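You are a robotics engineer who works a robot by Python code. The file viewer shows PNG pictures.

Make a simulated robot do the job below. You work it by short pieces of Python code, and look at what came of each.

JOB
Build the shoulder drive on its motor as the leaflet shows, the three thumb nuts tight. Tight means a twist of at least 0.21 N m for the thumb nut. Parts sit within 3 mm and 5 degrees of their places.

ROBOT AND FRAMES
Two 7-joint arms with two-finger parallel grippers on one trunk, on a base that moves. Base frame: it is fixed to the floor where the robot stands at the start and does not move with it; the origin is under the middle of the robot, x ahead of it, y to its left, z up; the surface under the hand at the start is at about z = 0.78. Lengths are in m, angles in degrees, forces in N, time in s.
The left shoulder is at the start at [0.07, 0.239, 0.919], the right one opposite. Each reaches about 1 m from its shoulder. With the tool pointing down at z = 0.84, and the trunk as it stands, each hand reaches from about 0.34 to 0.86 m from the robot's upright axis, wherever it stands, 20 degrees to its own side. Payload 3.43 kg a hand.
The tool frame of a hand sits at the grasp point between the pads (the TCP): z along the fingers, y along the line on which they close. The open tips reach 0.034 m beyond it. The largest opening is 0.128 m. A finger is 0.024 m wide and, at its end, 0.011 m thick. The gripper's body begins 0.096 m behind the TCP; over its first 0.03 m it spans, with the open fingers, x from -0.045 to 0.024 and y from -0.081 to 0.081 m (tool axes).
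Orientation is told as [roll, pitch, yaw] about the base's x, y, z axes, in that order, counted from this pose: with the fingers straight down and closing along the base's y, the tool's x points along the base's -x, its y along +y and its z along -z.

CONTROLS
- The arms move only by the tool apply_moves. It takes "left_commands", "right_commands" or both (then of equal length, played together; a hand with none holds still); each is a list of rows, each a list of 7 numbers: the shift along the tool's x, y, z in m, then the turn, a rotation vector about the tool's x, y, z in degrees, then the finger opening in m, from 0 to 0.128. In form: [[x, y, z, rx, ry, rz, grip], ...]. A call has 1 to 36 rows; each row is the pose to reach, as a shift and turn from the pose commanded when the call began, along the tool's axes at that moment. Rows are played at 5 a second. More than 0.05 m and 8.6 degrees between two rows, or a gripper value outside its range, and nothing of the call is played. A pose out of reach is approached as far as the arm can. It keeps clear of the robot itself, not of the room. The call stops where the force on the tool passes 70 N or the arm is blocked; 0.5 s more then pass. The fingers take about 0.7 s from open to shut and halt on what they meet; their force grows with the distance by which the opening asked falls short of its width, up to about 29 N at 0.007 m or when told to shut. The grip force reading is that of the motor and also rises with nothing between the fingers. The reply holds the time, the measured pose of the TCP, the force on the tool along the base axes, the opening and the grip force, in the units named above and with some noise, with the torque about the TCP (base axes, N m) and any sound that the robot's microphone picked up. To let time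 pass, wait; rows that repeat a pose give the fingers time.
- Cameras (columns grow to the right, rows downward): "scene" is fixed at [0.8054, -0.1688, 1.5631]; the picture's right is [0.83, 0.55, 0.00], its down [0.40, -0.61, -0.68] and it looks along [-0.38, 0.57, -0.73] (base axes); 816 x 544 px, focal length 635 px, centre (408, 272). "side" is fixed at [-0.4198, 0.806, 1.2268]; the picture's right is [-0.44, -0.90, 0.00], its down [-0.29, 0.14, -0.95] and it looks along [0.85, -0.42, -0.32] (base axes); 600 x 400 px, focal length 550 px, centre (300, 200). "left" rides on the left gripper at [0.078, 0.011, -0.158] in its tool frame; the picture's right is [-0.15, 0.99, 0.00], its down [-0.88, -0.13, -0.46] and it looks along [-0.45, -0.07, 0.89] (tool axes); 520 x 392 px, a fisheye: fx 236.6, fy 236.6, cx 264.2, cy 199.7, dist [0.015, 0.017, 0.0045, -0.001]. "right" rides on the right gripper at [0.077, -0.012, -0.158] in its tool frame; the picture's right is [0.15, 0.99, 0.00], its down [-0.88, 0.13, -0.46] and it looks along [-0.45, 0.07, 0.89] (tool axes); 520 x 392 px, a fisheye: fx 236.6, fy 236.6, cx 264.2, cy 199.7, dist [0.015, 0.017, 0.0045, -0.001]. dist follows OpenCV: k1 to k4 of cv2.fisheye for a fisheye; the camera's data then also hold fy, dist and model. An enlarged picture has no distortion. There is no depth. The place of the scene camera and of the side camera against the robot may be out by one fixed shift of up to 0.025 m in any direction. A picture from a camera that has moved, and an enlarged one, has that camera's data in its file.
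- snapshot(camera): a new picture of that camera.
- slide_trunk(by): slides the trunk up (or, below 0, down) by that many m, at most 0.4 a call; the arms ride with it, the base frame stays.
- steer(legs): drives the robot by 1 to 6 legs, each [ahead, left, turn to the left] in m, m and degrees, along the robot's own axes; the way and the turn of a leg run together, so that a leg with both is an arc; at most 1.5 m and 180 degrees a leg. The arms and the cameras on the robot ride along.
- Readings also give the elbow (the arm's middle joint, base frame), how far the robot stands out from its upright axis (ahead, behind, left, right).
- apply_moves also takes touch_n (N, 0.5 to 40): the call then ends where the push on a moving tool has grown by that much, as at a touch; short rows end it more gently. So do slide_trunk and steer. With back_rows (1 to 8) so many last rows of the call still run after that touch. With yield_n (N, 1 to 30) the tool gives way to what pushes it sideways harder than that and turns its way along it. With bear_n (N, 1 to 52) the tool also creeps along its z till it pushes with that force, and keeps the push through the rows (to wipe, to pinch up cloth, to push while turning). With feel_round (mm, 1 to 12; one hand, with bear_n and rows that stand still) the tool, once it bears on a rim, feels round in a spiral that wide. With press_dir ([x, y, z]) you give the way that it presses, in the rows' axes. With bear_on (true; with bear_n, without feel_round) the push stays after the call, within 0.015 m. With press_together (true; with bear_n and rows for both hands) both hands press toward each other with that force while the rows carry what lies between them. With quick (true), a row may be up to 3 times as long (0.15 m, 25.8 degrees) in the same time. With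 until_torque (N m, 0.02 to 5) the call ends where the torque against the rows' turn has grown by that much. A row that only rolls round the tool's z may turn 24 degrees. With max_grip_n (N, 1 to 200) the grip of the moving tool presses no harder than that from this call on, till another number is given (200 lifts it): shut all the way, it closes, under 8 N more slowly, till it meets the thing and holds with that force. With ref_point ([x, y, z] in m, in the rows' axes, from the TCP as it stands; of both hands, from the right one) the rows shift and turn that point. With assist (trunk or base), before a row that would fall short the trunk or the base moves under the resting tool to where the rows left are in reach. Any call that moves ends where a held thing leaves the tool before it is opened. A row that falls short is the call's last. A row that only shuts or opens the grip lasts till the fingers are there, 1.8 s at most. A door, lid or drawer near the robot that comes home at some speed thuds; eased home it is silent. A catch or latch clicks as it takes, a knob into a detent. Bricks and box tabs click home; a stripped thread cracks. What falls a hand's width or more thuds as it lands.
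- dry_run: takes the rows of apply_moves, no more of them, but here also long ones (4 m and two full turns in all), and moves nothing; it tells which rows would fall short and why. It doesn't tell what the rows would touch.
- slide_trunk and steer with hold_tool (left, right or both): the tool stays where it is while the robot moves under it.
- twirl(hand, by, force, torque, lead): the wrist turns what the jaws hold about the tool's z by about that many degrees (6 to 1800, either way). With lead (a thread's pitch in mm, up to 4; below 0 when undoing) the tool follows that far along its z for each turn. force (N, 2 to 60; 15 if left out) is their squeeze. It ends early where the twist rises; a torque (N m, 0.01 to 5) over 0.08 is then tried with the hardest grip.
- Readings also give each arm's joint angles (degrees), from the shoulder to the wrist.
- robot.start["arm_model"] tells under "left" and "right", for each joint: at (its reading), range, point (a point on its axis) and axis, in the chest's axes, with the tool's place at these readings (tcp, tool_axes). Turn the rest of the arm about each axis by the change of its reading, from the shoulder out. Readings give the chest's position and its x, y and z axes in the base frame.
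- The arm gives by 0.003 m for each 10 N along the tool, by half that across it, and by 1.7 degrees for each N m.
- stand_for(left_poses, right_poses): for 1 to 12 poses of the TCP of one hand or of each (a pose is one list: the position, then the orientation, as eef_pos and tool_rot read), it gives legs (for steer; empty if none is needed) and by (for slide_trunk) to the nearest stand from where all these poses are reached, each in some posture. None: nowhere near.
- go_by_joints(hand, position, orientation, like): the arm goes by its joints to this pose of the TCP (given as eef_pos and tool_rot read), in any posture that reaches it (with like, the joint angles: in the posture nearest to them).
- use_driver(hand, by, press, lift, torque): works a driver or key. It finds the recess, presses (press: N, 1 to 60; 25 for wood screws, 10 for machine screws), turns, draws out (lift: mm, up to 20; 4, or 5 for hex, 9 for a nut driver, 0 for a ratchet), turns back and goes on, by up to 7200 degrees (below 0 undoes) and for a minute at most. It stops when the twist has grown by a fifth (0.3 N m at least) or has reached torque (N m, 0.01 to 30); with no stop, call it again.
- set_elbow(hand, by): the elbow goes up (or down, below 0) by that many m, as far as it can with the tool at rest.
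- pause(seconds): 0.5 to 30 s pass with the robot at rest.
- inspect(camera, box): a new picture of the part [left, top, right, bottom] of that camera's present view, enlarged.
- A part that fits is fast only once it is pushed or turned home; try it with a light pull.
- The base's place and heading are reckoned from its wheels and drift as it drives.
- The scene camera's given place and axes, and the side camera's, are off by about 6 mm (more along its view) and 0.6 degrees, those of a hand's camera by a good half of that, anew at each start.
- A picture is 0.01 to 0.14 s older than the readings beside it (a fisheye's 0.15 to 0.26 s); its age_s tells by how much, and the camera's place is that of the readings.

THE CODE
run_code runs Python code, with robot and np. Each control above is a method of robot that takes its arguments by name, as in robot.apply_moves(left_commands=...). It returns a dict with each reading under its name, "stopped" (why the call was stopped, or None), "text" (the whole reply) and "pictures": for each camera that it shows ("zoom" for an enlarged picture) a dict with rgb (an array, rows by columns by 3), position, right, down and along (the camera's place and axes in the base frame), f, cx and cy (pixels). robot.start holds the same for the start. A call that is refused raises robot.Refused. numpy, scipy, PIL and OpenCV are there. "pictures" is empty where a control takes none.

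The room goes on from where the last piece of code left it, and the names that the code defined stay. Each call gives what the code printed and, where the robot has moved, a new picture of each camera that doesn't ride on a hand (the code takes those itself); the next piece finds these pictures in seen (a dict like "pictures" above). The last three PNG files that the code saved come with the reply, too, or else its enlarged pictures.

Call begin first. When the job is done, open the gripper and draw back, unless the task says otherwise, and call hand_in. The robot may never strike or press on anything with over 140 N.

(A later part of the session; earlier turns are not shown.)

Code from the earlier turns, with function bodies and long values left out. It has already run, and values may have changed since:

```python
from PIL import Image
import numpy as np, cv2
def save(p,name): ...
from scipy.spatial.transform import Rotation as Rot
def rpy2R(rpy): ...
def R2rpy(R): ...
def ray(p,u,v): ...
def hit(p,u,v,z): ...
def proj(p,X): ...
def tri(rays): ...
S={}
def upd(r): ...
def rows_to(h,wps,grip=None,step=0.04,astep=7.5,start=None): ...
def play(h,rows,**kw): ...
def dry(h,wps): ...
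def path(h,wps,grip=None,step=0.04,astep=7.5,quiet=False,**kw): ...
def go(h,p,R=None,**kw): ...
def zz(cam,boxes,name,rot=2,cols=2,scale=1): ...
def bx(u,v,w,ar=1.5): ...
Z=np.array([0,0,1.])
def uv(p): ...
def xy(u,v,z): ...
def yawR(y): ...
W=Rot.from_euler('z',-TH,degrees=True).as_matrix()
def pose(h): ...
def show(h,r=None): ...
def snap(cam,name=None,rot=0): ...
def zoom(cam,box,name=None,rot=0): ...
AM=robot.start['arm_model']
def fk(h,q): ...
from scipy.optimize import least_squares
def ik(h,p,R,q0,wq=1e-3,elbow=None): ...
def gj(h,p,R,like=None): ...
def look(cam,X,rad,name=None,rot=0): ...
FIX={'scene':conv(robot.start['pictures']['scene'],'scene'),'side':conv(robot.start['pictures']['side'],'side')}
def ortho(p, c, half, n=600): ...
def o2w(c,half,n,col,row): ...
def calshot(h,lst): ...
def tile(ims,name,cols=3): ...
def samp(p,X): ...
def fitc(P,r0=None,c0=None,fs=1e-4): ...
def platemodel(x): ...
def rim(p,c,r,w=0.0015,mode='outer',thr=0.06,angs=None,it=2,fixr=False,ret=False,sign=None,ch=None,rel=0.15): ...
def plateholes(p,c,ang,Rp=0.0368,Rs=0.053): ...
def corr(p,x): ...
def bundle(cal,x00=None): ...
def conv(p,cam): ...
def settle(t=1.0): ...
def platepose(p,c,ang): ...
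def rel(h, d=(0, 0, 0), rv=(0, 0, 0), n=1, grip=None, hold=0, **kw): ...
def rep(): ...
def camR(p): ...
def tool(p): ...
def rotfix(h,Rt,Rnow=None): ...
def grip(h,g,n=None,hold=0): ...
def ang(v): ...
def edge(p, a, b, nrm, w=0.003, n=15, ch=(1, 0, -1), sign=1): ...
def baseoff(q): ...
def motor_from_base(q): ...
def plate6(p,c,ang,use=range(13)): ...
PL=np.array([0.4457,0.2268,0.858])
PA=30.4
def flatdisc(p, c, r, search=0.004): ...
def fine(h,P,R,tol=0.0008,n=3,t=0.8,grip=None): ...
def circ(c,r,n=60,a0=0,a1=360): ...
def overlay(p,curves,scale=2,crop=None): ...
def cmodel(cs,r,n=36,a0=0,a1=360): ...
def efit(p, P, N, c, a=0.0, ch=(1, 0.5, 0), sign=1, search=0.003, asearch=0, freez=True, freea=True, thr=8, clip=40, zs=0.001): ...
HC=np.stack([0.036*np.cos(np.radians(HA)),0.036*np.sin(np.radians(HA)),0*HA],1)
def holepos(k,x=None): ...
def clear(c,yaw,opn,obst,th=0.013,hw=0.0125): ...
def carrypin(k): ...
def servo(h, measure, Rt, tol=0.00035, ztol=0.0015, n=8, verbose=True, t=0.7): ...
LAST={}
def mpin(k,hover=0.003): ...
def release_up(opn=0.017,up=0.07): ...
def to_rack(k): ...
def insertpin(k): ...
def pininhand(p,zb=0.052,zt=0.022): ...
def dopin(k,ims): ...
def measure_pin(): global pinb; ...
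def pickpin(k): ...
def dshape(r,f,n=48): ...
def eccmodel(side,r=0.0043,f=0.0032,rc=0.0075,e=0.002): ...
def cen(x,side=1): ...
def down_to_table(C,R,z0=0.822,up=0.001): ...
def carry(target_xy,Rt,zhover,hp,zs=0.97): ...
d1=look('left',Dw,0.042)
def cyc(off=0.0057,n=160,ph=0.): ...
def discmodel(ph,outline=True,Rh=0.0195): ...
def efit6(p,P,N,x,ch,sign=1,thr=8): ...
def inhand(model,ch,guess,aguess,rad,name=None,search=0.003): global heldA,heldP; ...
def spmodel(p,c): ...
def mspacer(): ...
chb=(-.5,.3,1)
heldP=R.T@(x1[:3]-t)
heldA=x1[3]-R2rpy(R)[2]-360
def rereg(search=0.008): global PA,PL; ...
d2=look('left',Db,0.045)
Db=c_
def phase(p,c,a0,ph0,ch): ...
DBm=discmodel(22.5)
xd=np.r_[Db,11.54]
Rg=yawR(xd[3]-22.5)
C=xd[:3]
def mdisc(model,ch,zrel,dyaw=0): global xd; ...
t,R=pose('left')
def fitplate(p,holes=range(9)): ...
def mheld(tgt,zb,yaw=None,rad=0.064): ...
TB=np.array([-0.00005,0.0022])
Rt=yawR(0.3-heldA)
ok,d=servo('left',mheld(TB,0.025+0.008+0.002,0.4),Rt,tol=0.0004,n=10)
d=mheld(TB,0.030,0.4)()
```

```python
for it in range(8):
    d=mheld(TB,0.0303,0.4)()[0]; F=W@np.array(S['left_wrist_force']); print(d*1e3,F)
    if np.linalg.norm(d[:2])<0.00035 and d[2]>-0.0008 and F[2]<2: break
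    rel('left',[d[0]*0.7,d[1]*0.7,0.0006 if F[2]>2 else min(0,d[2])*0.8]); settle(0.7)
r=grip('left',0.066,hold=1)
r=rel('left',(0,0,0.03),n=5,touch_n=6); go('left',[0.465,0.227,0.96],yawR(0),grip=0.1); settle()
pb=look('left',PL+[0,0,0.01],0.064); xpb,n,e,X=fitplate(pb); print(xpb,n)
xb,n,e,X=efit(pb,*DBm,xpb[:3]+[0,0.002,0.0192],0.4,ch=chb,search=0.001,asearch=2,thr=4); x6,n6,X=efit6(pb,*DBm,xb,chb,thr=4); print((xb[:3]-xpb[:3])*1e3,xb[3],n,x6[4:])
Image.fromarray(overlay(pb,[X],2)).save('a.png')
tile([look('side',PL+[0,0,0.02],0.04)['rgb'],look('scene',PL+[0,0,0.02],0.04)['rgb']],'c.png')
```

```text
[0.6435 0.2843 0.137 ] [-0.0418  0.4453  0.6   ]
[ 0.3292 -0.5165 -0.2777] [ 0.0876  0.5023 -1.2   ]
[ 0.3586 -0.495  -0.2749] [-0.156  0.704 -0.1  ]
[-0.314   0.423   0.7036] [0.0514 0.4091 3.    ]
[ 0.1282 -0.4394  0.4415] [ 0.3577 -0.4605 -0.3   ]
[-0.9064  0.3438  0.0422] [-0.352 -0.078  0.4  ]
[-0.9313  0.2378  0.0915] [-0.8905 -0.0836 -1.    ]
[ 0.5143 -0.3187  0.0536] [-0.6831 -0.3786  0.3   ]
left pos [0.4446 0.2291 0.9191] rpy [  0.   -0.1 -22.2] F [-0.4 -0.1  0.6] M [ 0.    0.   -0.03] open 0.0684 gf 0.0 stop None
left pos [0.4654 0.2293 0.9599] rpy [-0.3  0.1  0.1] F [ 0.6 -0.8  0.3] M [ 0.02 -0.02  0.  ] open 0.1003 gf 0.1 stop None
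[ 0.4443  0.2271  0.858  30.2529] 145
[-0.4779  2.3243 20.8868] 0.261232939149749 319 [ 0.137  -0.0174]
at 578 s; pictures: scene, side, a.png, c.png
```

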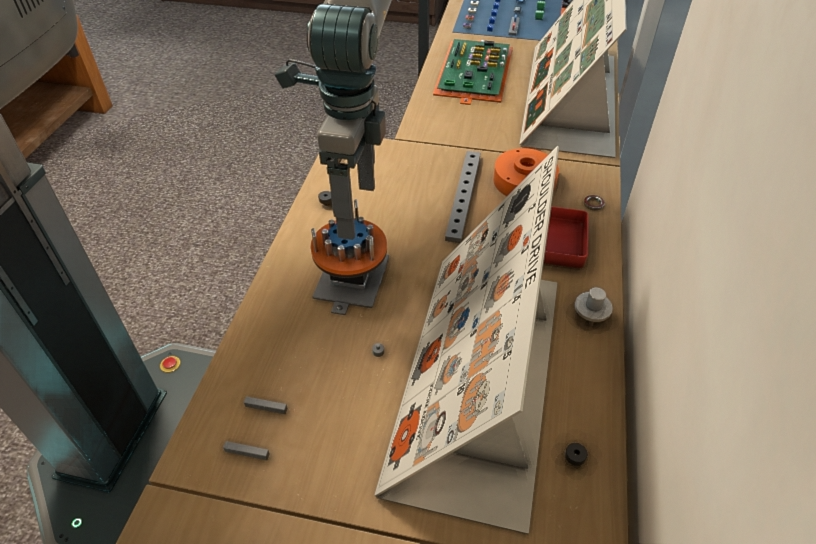

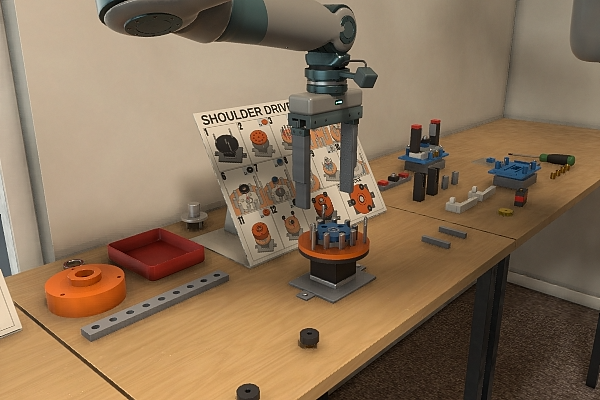

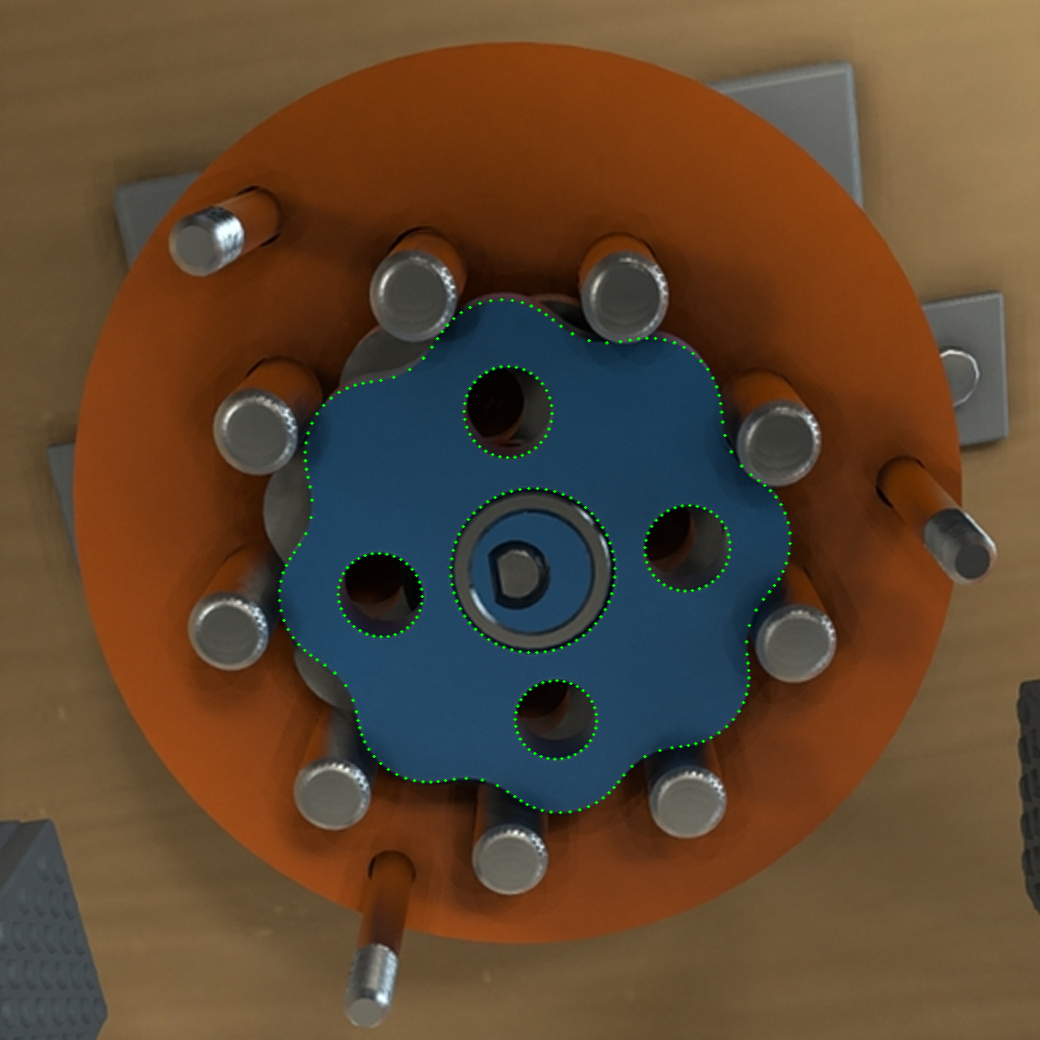

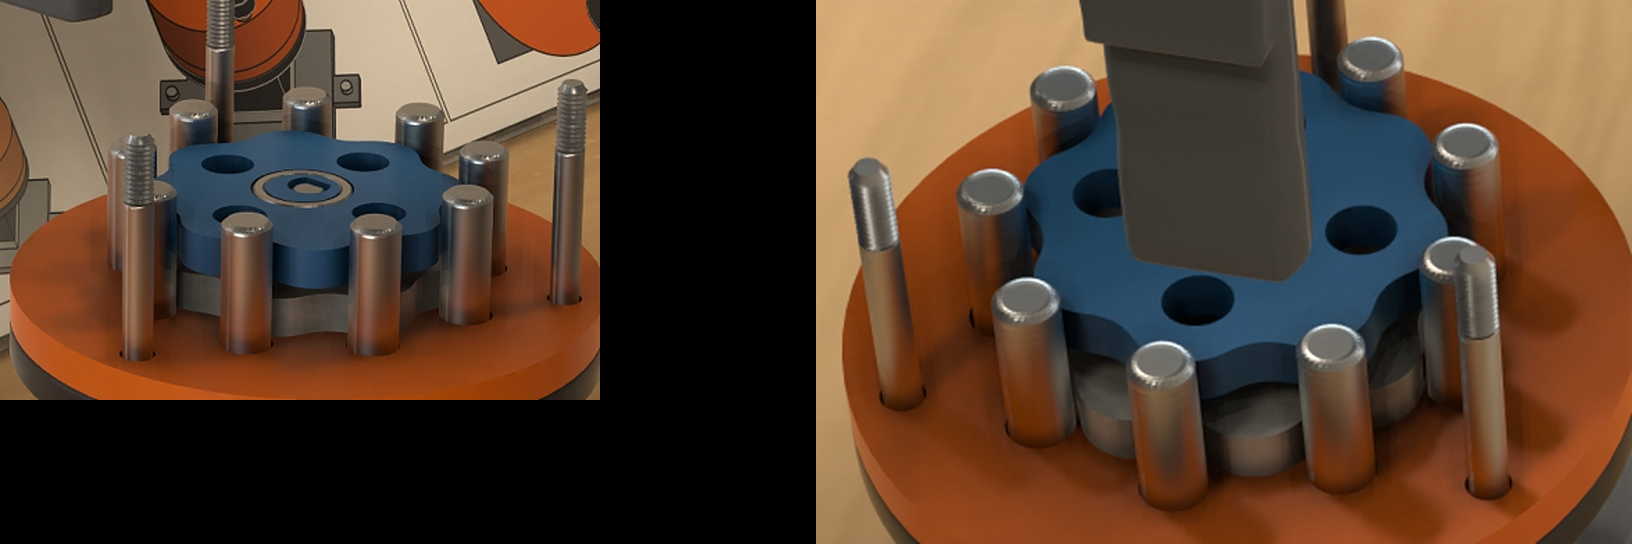

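```python
known=[([0.4580,0.4597,0.788],(392,189),(222,331)),([0.3393,0.1328,0.789],(271.5,305.5),(415,278)),([0.3336,0.2964,0.789],(301.5,237),(360.5,314.5)),([0.3964,0.0445,0.789],(286.3,356.5),(414.5,253.5)),([0.4795,-0.1002,0.789],(307.5,456.7),None),([0.5257,0.0881,0.794],(378,347),None)]
for i,cam in enumerate(('scene','side')):
    K=[(np.array(k[0]),k[1+i]) for k in known if k[1+i]]
    s=least_squares(lambda x:np.r_[np.concatenate([proj(corr(FIX[cam],x),X)-w for X,w in K])/0.7,x[:3]/0.015,x[3:]/0.01],np.zeros(6),x_scale=1e-3); print(cam,s.x,s.fun.round(1))
    globals()['X'+cam]=s.x
scn=corr(FIX['scene'],Xscene); sid=corr(FIX['side'],Xside)
def vline(p,a,b):
    o,d1=ray(p,*a);_,d2=ray(p,*b); n=np.cross(d1,d2); return n/np.linalg.norm(n),o
print('leaf TL',tri([ray(scn,557,148),ray(sid,193,113)]),'TR',tri([ray(scn,523,410),ray(sid,340,92)]))
for nm,w in dict(leafBR=(377,496),baseR=(529,532),baseL=(556,283),tblB1=(620,166),tblB2=(627,540),tblF1=(332,133),tblF2=(150,483),nut3=(576,456),ring=(594,203),out=(591,318)).items(): print(nm,hit(scn,*w,0.782))
print('leafBL',hit(sid,251,267,0.782))
tile([zoom('scene',[600,0,760,240])['rgb'],zoom('scene',[20,330,240,544])['rgb']],'a.png'); zoom('side',[0,0,240,300],'b.png')
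go('left',[0.56,0.36,1.16],rpy2R([0,-25,0]),grip=0.128); settle(); pw=snap('left','c.png')
```

```text
scene [ 0.0007  0.0088 -0.0052  0.0027 -0.002  -0.0043] [ 0.1  0.  -0.4  0.8  0.4 -1.  -0.4  0.5  0.5 -0.4 -0.4  0.1  0.   0.6 -0.3  0.3 -0.2 -0.4]
side [ 0.0067  0.0082  0.0175  0.0061 -0.0051  0.0085] [ 0.4 -1.   0.4 -0.2 -0.1  1.7 -0.9 -0.6  0.4  0.5  1.2  0.6 -0.5  0.9]
leaf TL (array([0.7349, 0.2821, 1.0494]), [np.float64(0.0007935188852646964), np.float64(0.0007935188852644852)]) TR (array([ 0.7271, -0.135 ,  1.0472]), [np.float64(0.003130645606156486), np.float64(0.0031306456061563777)])
leafBR [ 0.5803 -0.1293  0.782 ]
baseR [ 0.7721 -0.1327  0.782 ]
baseL [0.7789 0.2888 0.782 ]
tblB1 [0.8845 0.6374 0.782 ]
tblB2 [ 0.8883 -0.1165  0.782 ]
tblF1 [0.288  0.6203 0.782 ]
tblF2 [ 0.2919 -0.1762  0.782 ]
nut3 [ 0.8238 -0.0188  0.782 ]
ring [0.8361 0.5101 0.782 ]
out [0.8374 0.2253 0.782 ]
leafBL [0.5932 0.2806 0.782 ]
left pos [0.5569 0.3568 1.1609] rpy [ -0.2 -25.3  -0.1] F [ 0.4 -0.5 -0.7] M [-0.01  0.01  0.02] open 0.1281 gf 0.1 stop None
at 581 s; pictures: scene, side, a.png, b.png, c.png
```

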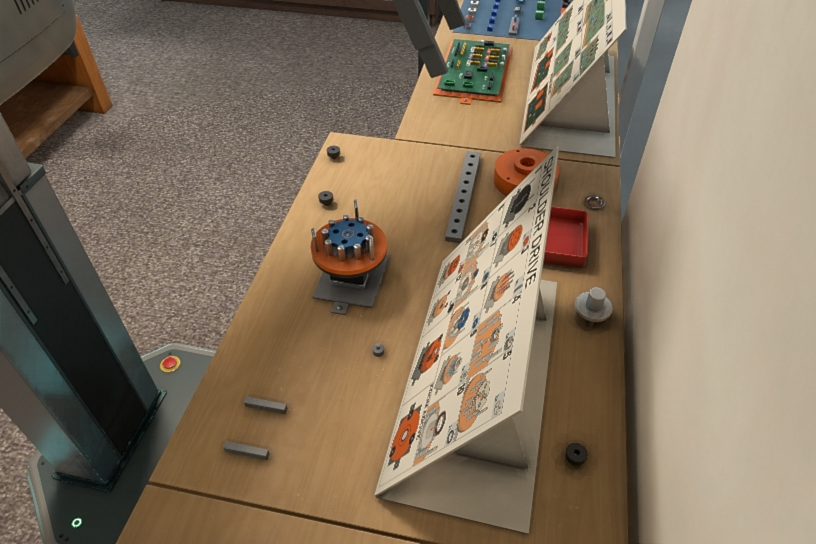

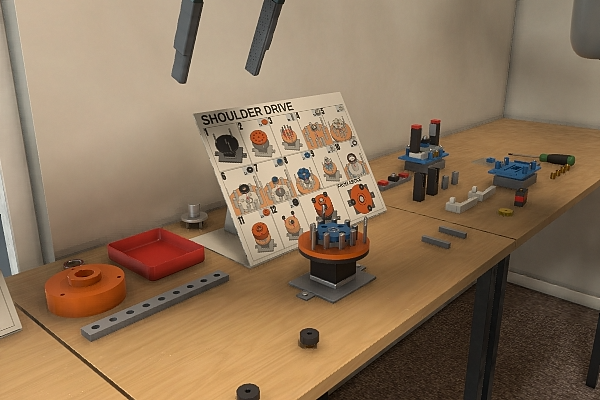

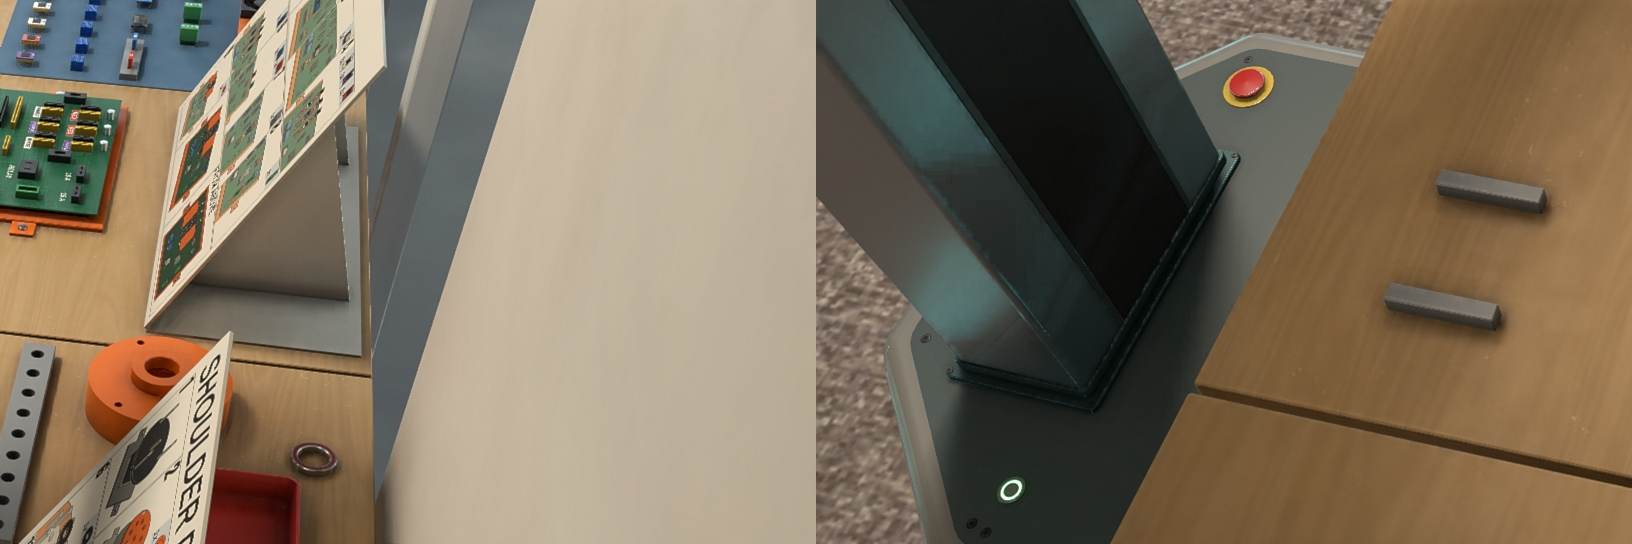

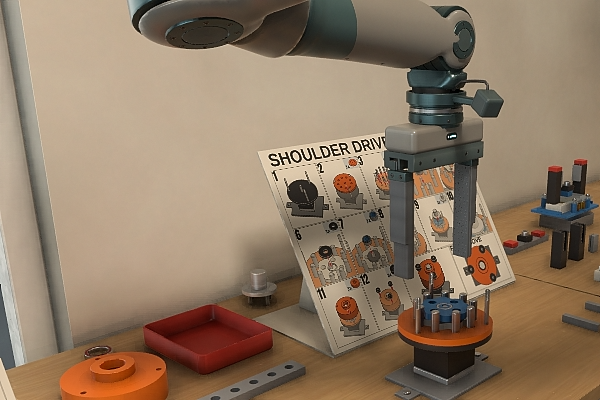

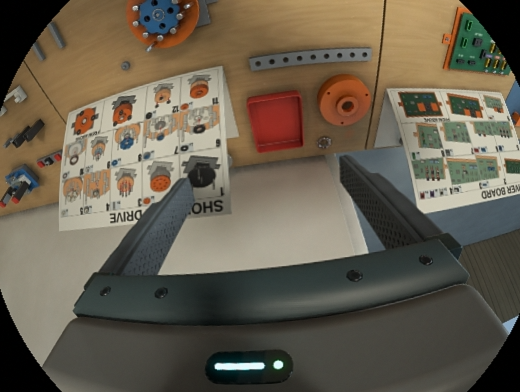

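```python
z1=zoom('scene',[600,0,760,240]); z1c=dict(z1); z1c.update({k:scn[k] for k in('position','right','down','along')})
z2=zoom('side',[0,0,240,300]); z2c=dict(z2); z2c.update({k:sid[k] for k in('position','right','down','along')})
z3=zoom('left',[290,130,400,260],'a.png',0)
def h2(p,w):
    o,d=ray(p,*w); return o[:2],d[:2]/np.linalg.norm(d[:2])
def x2(a,b):
    t=np.linalg.solve(np.c_[a[1],-b[1]],b[0]-a[0]); return a[0]+t[0]*a[1]
print(x2(h2(z1c,(535,2)),h2(z2c,(36,60))),x2(h2(z1c,(415,370)),h2(z2c,(72,340))))
print(x2(h2(z1c,(535,2)),h2(pw,(324,162))),x2(h2(z2c,(72,340)),h2(pw,(324,162))))
# column front edges (vertical lines) seen from the scene camera, and the chest
print('cam',scn['position'],'robot',W@np.r_[S['robot x, y, heading'][:2],0])
for w in [(160,390),(112,480),(45,170)]: 
    o,d=h2(scn,w); print(w,[ (o+d*(u-o[0])/d[0]).round(3) for u in (0.0,0.05,0.1,0.15)])
snap('right','b.png'); print(pose('right'))
```

```text
[0.889  0.4969] [0.8917 0.5079]
[0.8896 0.4998] [0.903  0.5036]
cam [ 0.6926 -0.4582  1.5609] robot [0.0029 0.104  0.    ]
(160, 390) [array([0.  , 0.17]), array([0.05 , 0.125]), array([0.1  , 0.079]), array([0.15 , 0.034])]
(112, 480) [array([ 0.   , -0.035]), array([ 0.05 , -0.066]), array([ 0.1  , -0.096]), array([ 0.15 , -0.127])]
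(45, 170) [array([0.   , 0.166]), array([0.05 , 0.121]), array([0.1  , 0.076]), array([0.15 , 0.031])]
(array([ 0.4194, -0.3592,  1.4697]), array([[-1.    ,  0.0035,  0.    ],
       [ 0.0035,  1.    ,  0.    ],
       [ 0.    ,  0.    , -1.    ]]))
at 581 s; pictures: a.png, b.png
```

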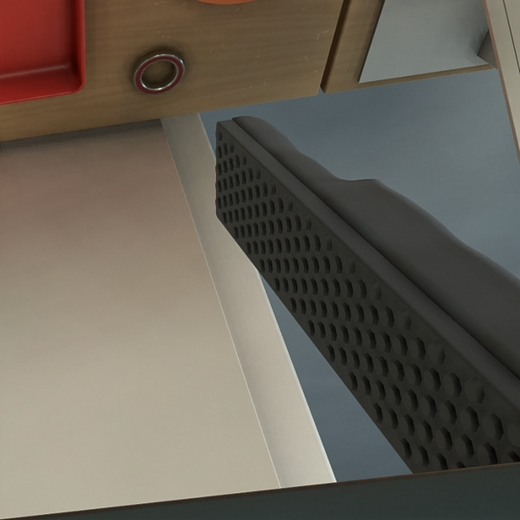

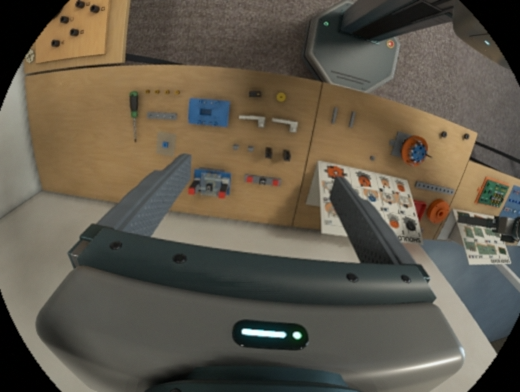

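```python
vd=sid['along']; Pg=np.array([0.47,0.42,0.93]); dv=Pg-sid['position']; av=ang(dv); print(av)
def gshot(yaw,g):
    go('left',Pg,yawR(yaw),grip=g); settle(); t,R=pose('left')
    p=look('side',t+[0,0,0.13],0.19); p.update({k:sid[k] for k in('position','right','down','along')})
    # draw on the vertical plane through the tool that faces the camera
    e=np.array([np.sin(np.radians(av)),-np.cos(np.radians(av)),0]); s=np.arange(-0.16,0.16,0.0005); zz_=np.arange(0.32,-0.06,-0.0005)
    X=t+s[None,:,None]*e+zz_[:,None,None]*Z; q=proj(p,X).astype(np.float32); im=cv2.remap(p['rgb'],q[...,0]-.5,q[...,1]-.5,cv2.INTER_CUBIC)
    for i in range(0,len(s),40): im[:,i]=(im[:,i]*0.5+[0,100,0]).astype(np.uint8)
    for j in range(0,len(zz_),40): im[j]=(im[j]*0.5+[0,100,0]).astype(np.uint8)
    im[:,320]=[255,0,0]; im[640]=[255,0,0]
    print(R.T@e,S['left_joint angles']); return im
go('left',[0.47,0.42,1.0],yawR(0))
tile([gshot(av,0.04),gshot(av-90,0.04)],'a.png')
tile([zoom('scene',[470,240,620,340])['rgb'],zoom('scene',[440,410,620,540])['rgb']],'b.png')
```

```text
-39.643913462062585
left pos [0.471  0.4212 1.0007] rpy [-0.1  0.1 -0. ] F [ 0.1  0.6 -0.5] M [-0.01 -0.01 -0.02] open 0.1281 gf 0.1 stop None
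left pos [0.472  0.4209 0.9285] rpy [  0.1   0.1 -39.5] F [-0.3  0.6  0. ] M [-0.03 -0.04  0.02] open 0.0792 gf 0.4 stop None
[ 0.0043 -1.     -0.0052] [72.3, 58.7, -103.2, 118.7, 66.7, -70.4, 26.1]
left pos [0.4675 0.4219 0.929 ] rpy [   0.4   -0.3 -129.5] F [-0.2 -0.2  0. ] M [ 0.01 -0.01  0.03] open 0.0398 gf 0.0 stop None
[-1.     -0.0025  0.0052] [80.1, 58.1, -112.9, 119.4, 68.7, -65.5, -62.3]
at 591 s; pictures: scene, side, a.png, b.png
```

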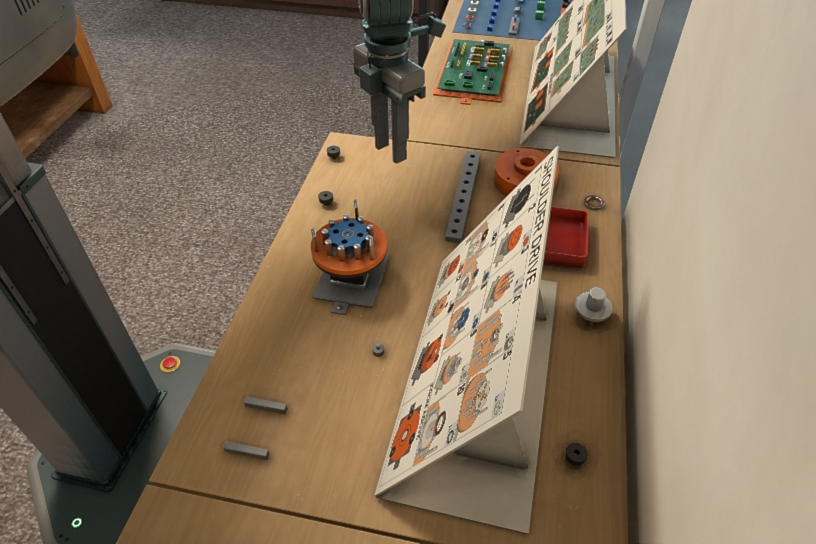

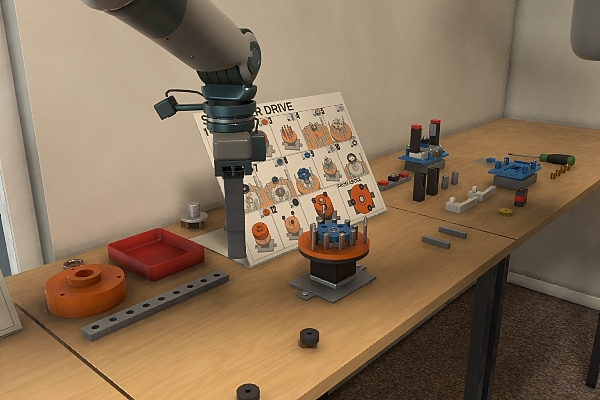

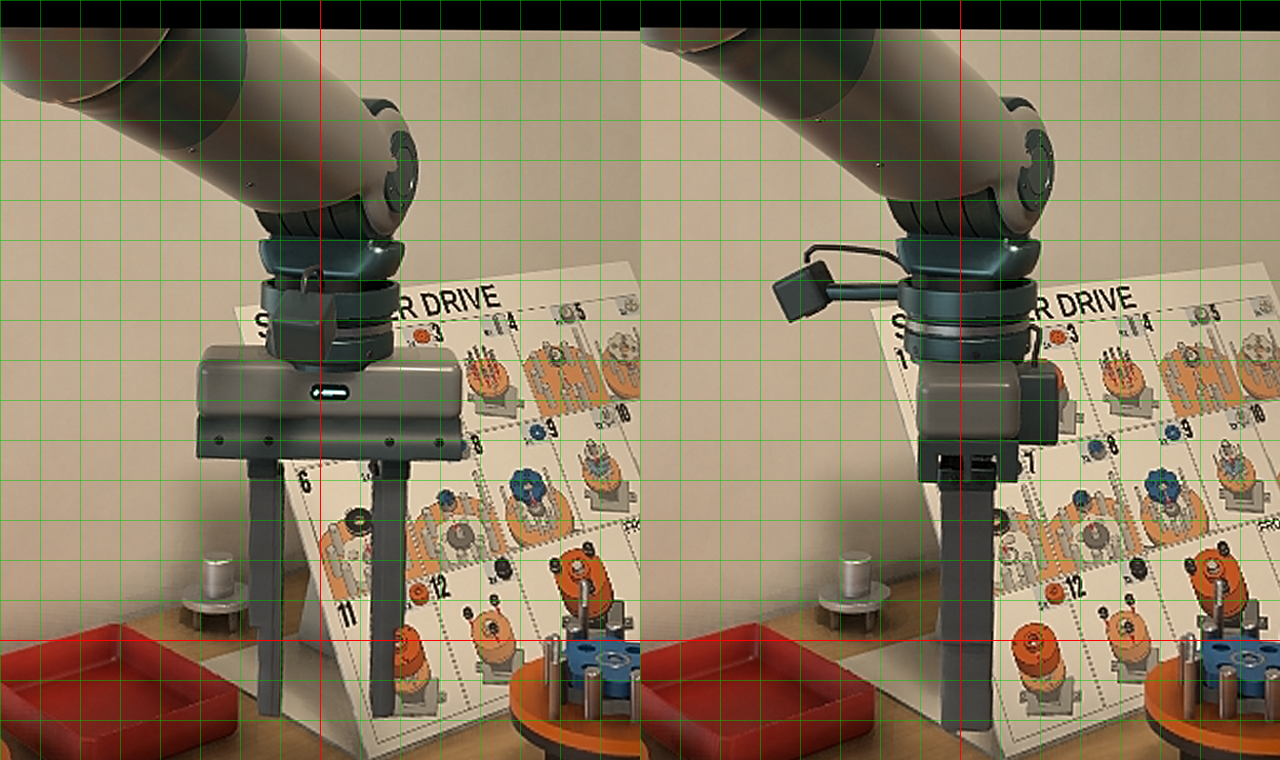

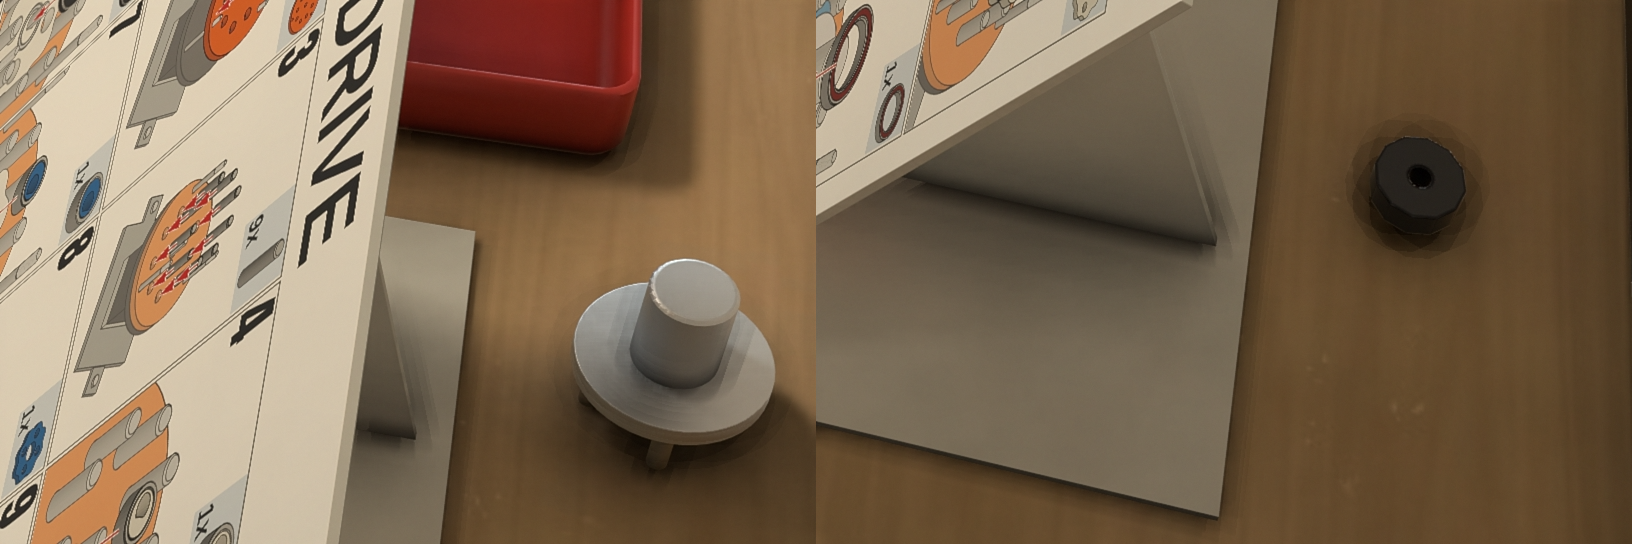

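```python
def boxpts(x0,x1,y0,y1,z0,z1,s=0.01):
    g=[np.linspace(a,b,max(2,int(abs(b-a)/s)+1)) for a,b in((x0,x1),(y0,y1),(z0,z1))]; return np.stack(np.meshgrid(*g,indexing='ij'),-1).reshape(-1,3)
def handpts(h,opn):
    sy=1 if h=='left' else -1
    P=[boxpts(-0.024,0.024,-0.066,0.066,-0.147,-0.088),boxpts(-0.046,-0.024,-0.035,0.035,-0.16,-0.097),boxpts(0.066,0.098,sy*0.011-0.017,sy*0.011+0.017,-0.2,-0.155),boxpts(0.03,0.07,sy*0.011-0.005,sy*0.011+0.005,-0.2,-0.17)]
    for s in(-1,1): P.append(boxpts(-0.014,0.014,s*opn/2,s*(opn/2+0.019),-0.09,-0.005))
    P=np.concatenate(P); r=np.zeros(len(P))
    Q=np.array([[0,0,z] for z in(-0.15,-0.165,-0.18,-0.195)]+[[0,0,-0.236]]); return np.r_[P,Q],np.r_[r,[0.037]*4,0.052]
def tippts(opn): return np.concatenate([boxpts(-0.012,0.012,s*opn/2,s*(opn/2+0.013),-0.005,0.0343,0.006) for s in(-1,1)])
def sdbox(P,lo,hi):
    q=np.maximum(np.array(lo)-P,P-np.array(hi)); return np.linalg.norm(np.maximum(q,0),axis=1)+np.minimum(q.max(1),0)
def sdleaf(P,v0,v1,du=0):
    a=np.array([0.587+du,0.783]);b=np.array([0.733+du,1.052]);L=np.linalg.norm(b-a);e=(b-a)/L;n=np.array([e[1],-e[0]])
    q=P[:,[0,2]]-a; d=sdbox(np.c_[q@e,P[:,1],q@n],[0,v0,-0.004],[L,v1,0.008])
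    for vs in(v0+0.088,v1-0.085):
        a2=np.array([0.760+du,0.783]);b2=np.array([0.71+du,1.0]);e2=(b2-a2)/np.linalg.norm(b2-a2);n2=np.array([e2[1],-e2[0]])
        d2=np.maximum.reduce([(P[:,[0,2]]-a2)@n2,-(q@n),np.abs(P[:,1]-vs)-0.012]); d=np.minimum(d,d2)
    return d
OBS={'wall':lambda P:sdbox(P,[0.889,-3,0],[1.2,0.56,3]),'leaf':lambda P:sdleaf(P,-0.137,0.287),'leaf2':lambda P:sdleaf(P,0.66,1.1,0.0),'tray':lambda P:sdbox(P,[0.70,0.335,0.7],[0.835,0.465,0.812]),
     'housing':lambda P:sdbox(P,[0.635,0.51,0.7],[0.76,0.635,0.825]),'motor':lambda P:sdbox(P,[0.385,0.165,0.7],[0.507,0.29,0.92]),'nb':lambda P:sdbox(P,[0.6,-0.55,0.7],[0.8,-0.3,0.93]),'table':lambda P:sdbox(P,[0.288,-2,0.7],[0.889,2,0.781])}
def clr(P,r,skip=()):
    d={k:(f(P)-r).min() for k,f in OBS.items() if k not in skip}; k=min(d,key=d.get); return d[k],k
def handclr(h,t,R,opn):
    P,r=handpts(h,opn); a=clr(P@R.T+t,r); b=clr(tippts(opn)@R.T+t,0,('table',)); return min(a,b)
def armclr(J):
    s=np.linspace(0,1,14)[:,None]
    P=np.r_[J[1]+(J[3]-J[1])*s,J[3]+(J[5]-J[3])*s]; r=np.r_[np.full(13,0.07),0.08,0.08,np.linspace(0.062,0.045,13)]; return clr(P,r)
def tilt(yaw,th): return yawR(yaw)@Rot.from_euler('y',-th,degrees=True).as_matrix()   # th>0: tips lean away from the camera's side
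print(tilt(0,20)[:,2])
for nm,Pt,zg,opn,hs in [('flange',[0.838,0.228,0.822],0.022,0.036,['left']),('ring',[0.836,0.512,0.785],0.030,0.045,['left']),('nut',[0.824,-0.019,0.797],0.026,0.04,['left','right'])]:
  for h in hs:
    out=[]
    for y in range(-180,180,10):
        for th in range(-50,51,5):
            R=tilt(y,th); t=np.array(Pt)-R@[0,0,zg]; c=handclr(h,t,R,opn); out.append((round(c[0],4),c[1],y,th))
    out.sort(reverse=True); print(nm,h,out[:14]); print('   small tilt',[o for o in out if abs(o[3])<=15][:8])
```

```text
[ 0.342   0.     -0.9397]
flange left [(np.float64(0.0163), 'wall', 130, -40), (np.float64(0.0163), 'wall', -50, 40), (np.float64(0.0162), 'wall', 130, -45), (np.float64(0.0162), 'wall', -50, 50), (np.float64(0.0162), 'wall', -50, 45), (np.float64(0.0156), 'wall', 120, -35), (np.float64(0.0156), 'wall', 120, -40), (np.float64(0.0156), 'wall', 120, -45), (np.float64(0.0156), 'wall', 120, -50), (np.float64(0.0156), 'wall', -60, 50), (np.float64(0.0156), 'wall', -60, 45), (np.float64(0.0156), 'wall', -60, 40), (np.float64(0.0156), 'wall', -60, 35), (np.float64(0.0125), 'wall', 110, -50)]
   small tilt [(np.float64(0.0051), 'wall', -40, 10), (np.float64(0.0038), 'wall', 130, -15), (np.float64(0.0038), 'wall', -50, 15), (np.float64(0.0009), 'leaf', -30, 5), (np.float64(0.0002), 'leaf', 140, -15), (np.float64(0.0002), 'leaf', -40, 15), (np.float64(-0.0005), 'leaf', -30, 10), (np.float64(-0.001), 'wall', 10, 0)]
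ring left [(np.float64(0.0152), 'wall', 100, -50), (np.float64(0.0152), 'wall', -80, 50), (np.float64(0.0147), 'wall', 100, -45), (np.float64(0.0147), 'wall', -80, 45), (np.float64(0.0145), 'tray', 130, -25), (np.float64(0.0145), 'tray', -50, 25), (np.float64(0.0144), 'tray', 130, -20), (np.float64(0.0144), 'tray', -50, 20), (np.float64(0.0142), 'wall', 100, -40), (np.float64(0.0142), 'wall', -80, 40), (np.float64(0.0136), 'wall', 120, -25), (np.float64(0.0136), 'wall', -60, 25), (np.float64(0.0135), 'tray', 50, 20), (np.float64(0.013), 'wall', -130, -20)]
   small tilt [(np.float64(0.0116), 'tray', 140, -15), (np.float64(0.0116), 'tray', -40, 15), (np.float64(0.0109), 'tray', 40, 15), (np.float64(0.0104), 'tray', -10, 10), (np.float64(0.0103), 'tray', -10, 15), (np.float64(0.0103), 'tray', -10, 5), (np.float64(0.01), 'tray', -30, 10), (np.float64(0.0099), 'tray', -30, 15)]
nut left [(np.float64(0.0125), 'wall', 100, -50), (np.float64(0.0125), 'wall', 80, 50), (np.float64(0.0125), 'wall', -80, 50), (np.float64(0.0125), 'wall', -100, -50), (np.float64(0.0111), 'wall', 100, -45), (np.float64(0.0111), 'wall', 80, 45), (np.float64(0.0111), 'wall', -80, 45), (np.float64(0.0111), 'wall', -100, -45), (np.float64(0.0095), 'wall', 100, -40), (np.float64(0.0095), 'wall', 80, 40), (np.float64(0.0095), 'wall', -80, 40), (np.float64(0.0095), 'wall', -100, -40), (np.float64(0.0079), 'wall', 100, -35), (np.float64(0.0079), 'wall', 80, 35)]
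   small tilt [(np.float64(0.0079), 'leaf', -40, 5), (np.float64(0.0077), 'wall', -30, 0), (np.float64(0.0059), 'wall', 120, -10), (np.float64(0.0059), 'wall', 60, 10), (np.float64(0.0059), 'wall', -60, 10), (np.float64(0.0059), 'wall', -120, -10), (np.float64(0.0055), 'wall', 130, -5), (np.float64(0.0055), 'wall', -50, 5)]
nut right [(np.float64(0.0125), 'wall', 100, -50), (np.float64(0.0125), 'wall', 80, 50), (np.float64(0.0125), 'wall', -80, 50), (np.float64(0.0125), 'wall', -100, -50), (np.float64(0.0111), 'wall', 100, -45), (np.float64(0.0111), 'wall', 80, 45), (np.float64(0.0111), 'wall', -80, 45), (np.float64(0.0111), 'wall', -100, -45), (np.float64(0.0095), 'wall', 100, -40), (np.float64(0.0095), 'wall', 80, 40), (np.float64(0.0095), 'wall', -80, 40), (np.float64(0.0095), 'wall', -100, -40), (np.float64(0.0079), 'wall', 100, -35), (np.float64(0.0079), 'wall', 80, 35)]
   small tilt [(np.float64(0.0079), 'leaf', 40, 5), (np.float64(0.0077), 'wall', 30, 0), (np.float64(0.0059), 'wall', 120, -10), (np.float64(0.0059), 'wall', 60, 10), (np.float64(0.0059), 'wall', -60, 10), (np.float64(0.0059), 'wall', -120, -10), (np.float64(0.0055), 'wall', 50, 5), (np.float64(0.0055), 'wall', -130, -5)]
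at 591 s; pictures: none, as the robot has not moved
```

```python
go('left',[0.42,0.32,1.10],yawR(0),grip=0.1)
r=upd(robot.steer(legs=[[0,0.115,0],[0.12,0,0]])); show('left'); print(W@np.r_[S['robot x, y, heading'][:2],0],S['robot x, y, heading'],r['stopped'])
r=upd(robot.slide_trunk(by=-0.09)); show('left'); print(S['chest position'],S['left_joint angles'])
dry('left',[([0.47,0.227,0.97],yawR(0)),([0.445,0.227,0.97],yawR(0)),([0.445,0.227,0.92],yawR(0))])
```

```text
left pos [0.4211 0.3169 1.1005] rpy [ 0.4 -0.2  0.1] F [ 0.9 -1.   0.4] M [-0.03  0.   -0.03] open 0.1005 gf 0.0 stop None
left pos [0.5407 0.4355 1.1007] rpy [ 0.3  0.1 -0.2] F [-0.6  0.9 -0.8] M [-0.03  0.   -0.03] open 0.1005 gf 0.1 stop None
[0.1169 0.2197 0.    ] [0.0295, 0.2471, 21.1] None
left pos [0.5399 0.4366 1.0121] rpy [ 0.3  0.2 -0.2] F [-0.5  0.6 -0.9] M [0.01 0.04 0.03] open 0.1005 gf 0.0 stop None
[0.0358, 0.2498, 1.2839] [86.5, 50.6, -93.2, 137.6, 84.0, -87.9, 87.2]
every row is in reach
at 600 s; pictures: scene, side
```

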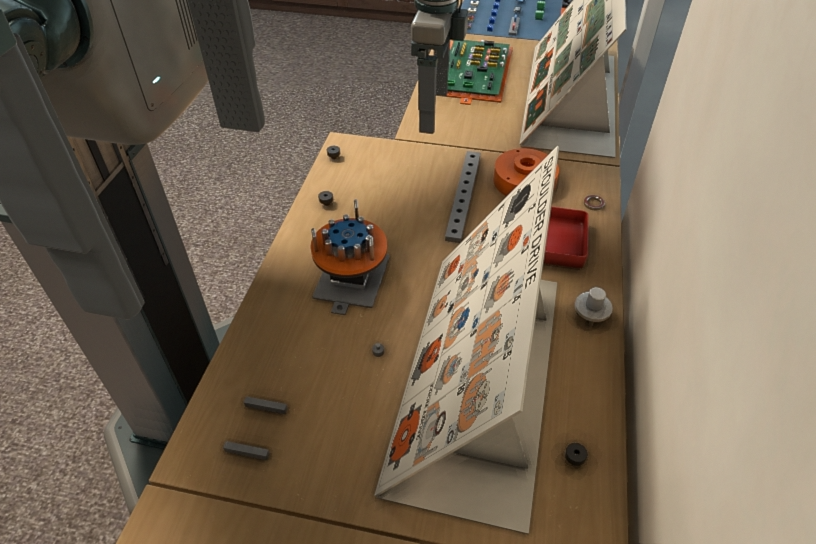

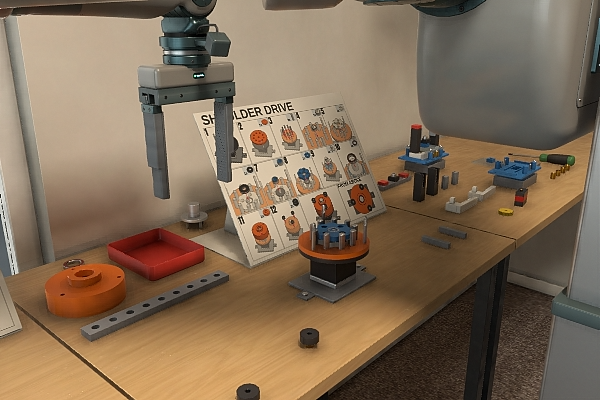

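```python
go('left',[0.475,0.227,0.97],yawR(0),grip=0.1); settle(); p,X=rereg(); Image.fromarray(overlay(p,[X],1)).save('a.png'); print(S['left_joint angles'])
def ikmin(h,p,R,q0):
    rg=np.array(AM[h]['range']); q0=np.array(q0,float)
    s=least_squares(lambda q:np.r_[(fk(h,q)[0]-p)*100,Rot.from_matrix(fk(h,q)[1].T@R).as_rotvec()*20,(q-q0)*2e-3],np.clip(q0,rg[:,0]+.5,rg[:,1]-.5),bounds=(rg[:,0],rg[:,1])); return s.x
def chk(h,wps,opn,arm=True):
    pp,RR=pose(h); q=S[h+'_joint angles']
    for (p,R) in wps:
        p=np.array(p,float); rv=Rot.from_matrix(RR.T@R).as_rotvec(); n=max(2,int(np.linalg.norm(p-pp)/0.015),int(np.degrees(np.linalg.norm(rv))/5)); hc=[];ac=[]
        for i in range(1,n+1):
            pi=pp+(p-pp)*i/n; Ri=RR@Rot.from_rotvec(rv*i/n).as_matrix(); hc.append(handclr(h,pi,Ri,opn))
            if arm and (i%3==0 or i==n): q=ikmin(h,pi,Ri,q); ac.append(armclr(fk(h,q)[2]))
        print(p,'hand',np.round(min(hc)[0],3),min(hc)[1],*(['arm',np.round(min(ac)[0],3),min(ac)[1],np.round(q),'elbow',fk(h,q)[2][3].round(2),'miss',np.linalg.norm(fk(h,q)[0]-p).round(3)] if arm else [])); pp,RR=p,R
Rf=tilt(-50,40); Pf=np.array([0.838,0.228,0.824]); tf_=Pf-Rf@[0,0,0.022]
wp=[([0.56,0.42,1.0],yawR(-20)),([0.72,0.42,0.96],Rf),(tf_-Rf[:,2]*0.09,Rf),(tf_-Rf[:,2]*0.05,Rf),(tf_,Rf)]
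chk('left',wp,0.04); dry('left',wp)
```

```text
left pos [0.4778 0.2257 0.9664] rpy [ 0.2  0.1 -0.1] F [-0.1 -0.2 -0.5] M [-0.01  0.03 -0.02] open 0.1005 gf 0.0 stop None
plate [ 0.4457  0.2274  0.8576 30.1012] 141 moved [ 0.956  -0.5077  0.    ]
[80.7, 14.9, -95.1, 133.2, 78.2, -90.8, 118.8]
[0.56 0.42 1.  ] hand 0.014 motor arm 0.12 leaf2 [ 87.  48. -94. 133.  84. -86.  66.] elbow [0.5  0.75 1.26] miss 0.0
[0.72 0.42 0.96] hand 0.089 leaf arm 0.123 leaf2 [ 75.  59. -94. 118.  65. -39.  16.] elbow [0.43 0.81 1.22] miss 0.0
[0.7917 0.2831 0.9098] hand -0.004 leaf arm 0.078 leaf [ 71.  37. -93. 102.  56. -41.  25.] elbow [0.53 0.69 1.16] miss 0.0
[0.8083 0.2635 0.8792] hand -0.005 leaf arm 0.05 leaf [ 69.  33. -94.  95.  56. -39.  24.] elbow [0.55 0.66 1.15] miss 0.0
[0.8289 0.2388 0.8409] hand 0.001 leaf arm 0.023 leaf [ 67.  28. -95.  86.  56. -35.  21.] elbow [0.56 0.63 1.13] miss 0.0
every row is in reach
at 602 s; pictures: scene, side, a.png
```

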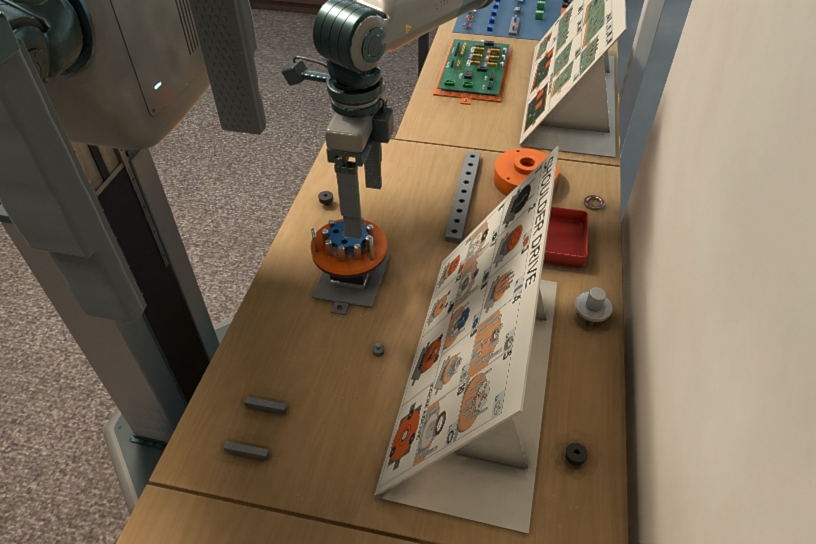

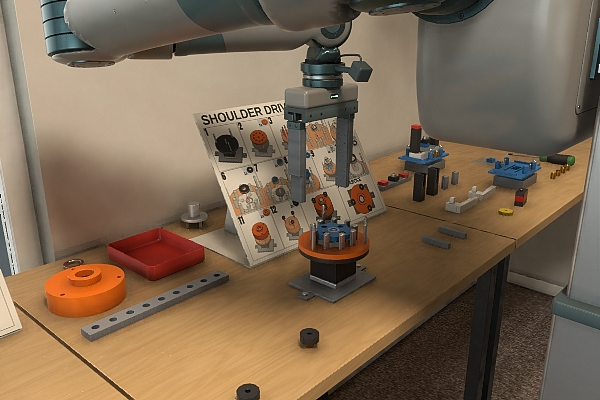

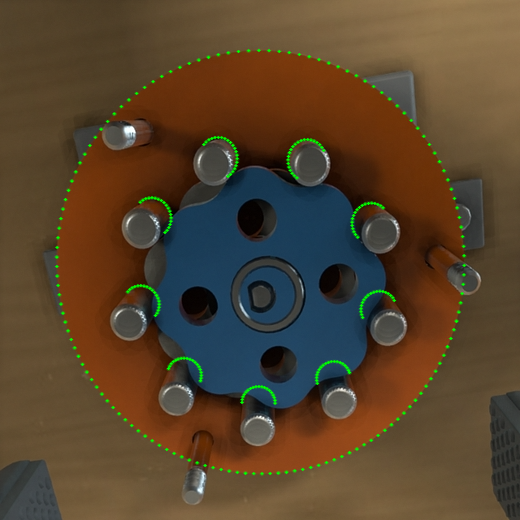

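```python
for y,th in [(-60,40),(-60,45),(-65,45),(-65,50),(-70,50)]:
    Rf=tilt(y,th); tf_=Pf-Rf@[0,0,0.022]; print(y,th)
    chk('left',[([0.56,0.42,1.02],yawR(-20)),([0.74,0.44,0.96],Rf),(tf_+[-0.005,0.15,0.05],Rf),(tf_+[0,0.02,0.035],Rf),(tf_,Rf)],0.04,arm=(th==45 and y==-60))
```

```text
-60 40
[0.56 0.42 1.02] hand 0.016 motor
[0.74 0.44 0.96] hand 0.06 leaf2
[0.8259 0.3902 0.8909] hand 0.019 wall
[0.8309 0.2602 0.8759] hand 0.014 wall
[0.8309 0.2402 0.8409] hand 0.014 wall
-60 45
[0.56 0.42 1.02] hand 0.016 motor arm 0.121 leaf2 [ 88.  48. -92. 134.  87. -88.  66.] elbow [0.5  0.75 1.27] miss 0.0
[0.74 0.44 0.96] hand 0.053 leaf2 arm 0.083 leaf2 [ 70.  61. -87. 109.  89. -35. -18.] elbow [0.42 0.81 1.2 ] miss 0.0
[0.8252 0.3915 0.8896] hand 0.019 wall arm 0.044 leaf2 [ 66.  46. -87.  88.  94. -33. -29.] elbow [0.49 0.74 1.15] miss 0.0
[0.8302 0.2615 0.8746] hand 0.014 wall arm 0.067 leaf2 [ 66.  33. -89.  86.  76. -32.  -7.] elbow [0.54 0.66 1.13] miss 0.0
[0.8302 0.2415 0.8396] hand 0.014 wall arm 0.057 leaf [ 64.  29. -90.  82.  74. -30.  -7.] elbow [0.54 0.64 1.11] miss 0.0
-65 45
[0.56 0.42 1.02] hand 0.016 motor
[0.74 0.44 0.96] hand 0.038 leaf2
[0.8264 0.3921 0.8896] hand 0.019 wall
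[0.8314 0.2621 0.8746] hand 0.014 wall
[0.8314 0.2421 0.8396] hand 0.014 wall
-65 50
[0.56 0.42 1.02] hand 0.016 motor
[0.74 0.44 0.96] hand 0.03 leaf2
[0.8259 0.3933 0.8881] hand 0.019 wall
[0.8309 0.2633 0.8731] hand 0.014 wall
[0.8309 0.2433 0.8381] hand 0.014 wall
-70 50
[0.56 0.42 1.02] hand 0.016 motor
[0.74 0.44 0.96] hand 0.015 leaf2
[0.8272 0.3938 0.8881] hand 0.013 leaf2
[0.8322 0.2638 0.8731] hand 0.013 wall
[0.8322 0.2438 0.8381] hand 0.013 wall
at 602 s; pictures: none, as the robot has not moved
```

```python
def armnow(h):
    q=S[h+'_joint angles']; t,R=pose(h); print('  joints',q,'elbow',(W@S[h+'_elbow']).round(3),'arm clear',armclr(fk(h,q)[2]),'hand clear',handclr(h,t,R,S[h+'_opening']))
Rf=tilt(-60,45); tf_=Pf-Rf@[0,0,0.022]
path('left',[([0.48,0.25,1.02],yawR(0)),([0.56,0.42,1.02],yawR(-20))],grip=0.05); armnow('left')
path('left',[([0.74,0.43,0.96],Rf)],step=0.025,astep=5); armnow('left')
path('left',[(tf_+[-0.02,0.13,0.055],Rf)],step=0.015,touch_n=5); armnow('left'); settle()
snap('left','a.png'); f1=look('left',[0.838,0.228,0.81],0.045,'b.png',2)
f0=look('scene',[0.838,0.228,0.81],0.05,'c.png'); f0.update({k:scn[k] for k in('position','right','down','along')})
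```

```text
left pos [0.5552 0.4219 1.0196] rpy [ -0.3  -0.3 -19.8] F [0.4 0.3 0.1] M [-0.02 -0.   -0.01] open 0.0523 gf 0.1 stop None
  joints [85.9, 48.4, -89.1, 135.2, 86.2, -90.0, 67.3] elbow [0.502 0.756 1.256] arm clear (np.float64(0.21364550642522556), 'leaf') hand clear (np.float64(0.12045146841864678), 'motor')
left pos [0.7439 0.4296 0.9619] rpy [  0.2 -44.9 -60.5] F [0.6 0.3 0.4] M [-0.02  0.02  0.  ] open 0.05 gf 0.0 stop None
  joints [67.7, 59.2, -84.6, 108.9, 86.0, -36.6, -16.2] elbow [0.423 0.811 1.192] arm clear (np.float64(0.09049394863937983), 'leaf2') hand clear (np.float64(0.057715780840943476), 'leaf2')
left pos [0.8082 0.3703 0.894 ] rpy [  0.1 -44.9 -59.9] F [-0.3 -0.2 -0.4] M [-0.03 -0.03  0.  ] open 0.05 gf 0.0 stop None
  joints [64.0, 45.6, -84.9, 93.4, 84.1, -33.9, -18.7] elbow [0.485 0.743 1.146] arm clear (np.float64(0.06482720397929559), 'leaf2') hand clear (np.float64(0.031487355239574466), 'wall')
at 613 s; pictures: scene, side, a.png, b.png, c.png
```

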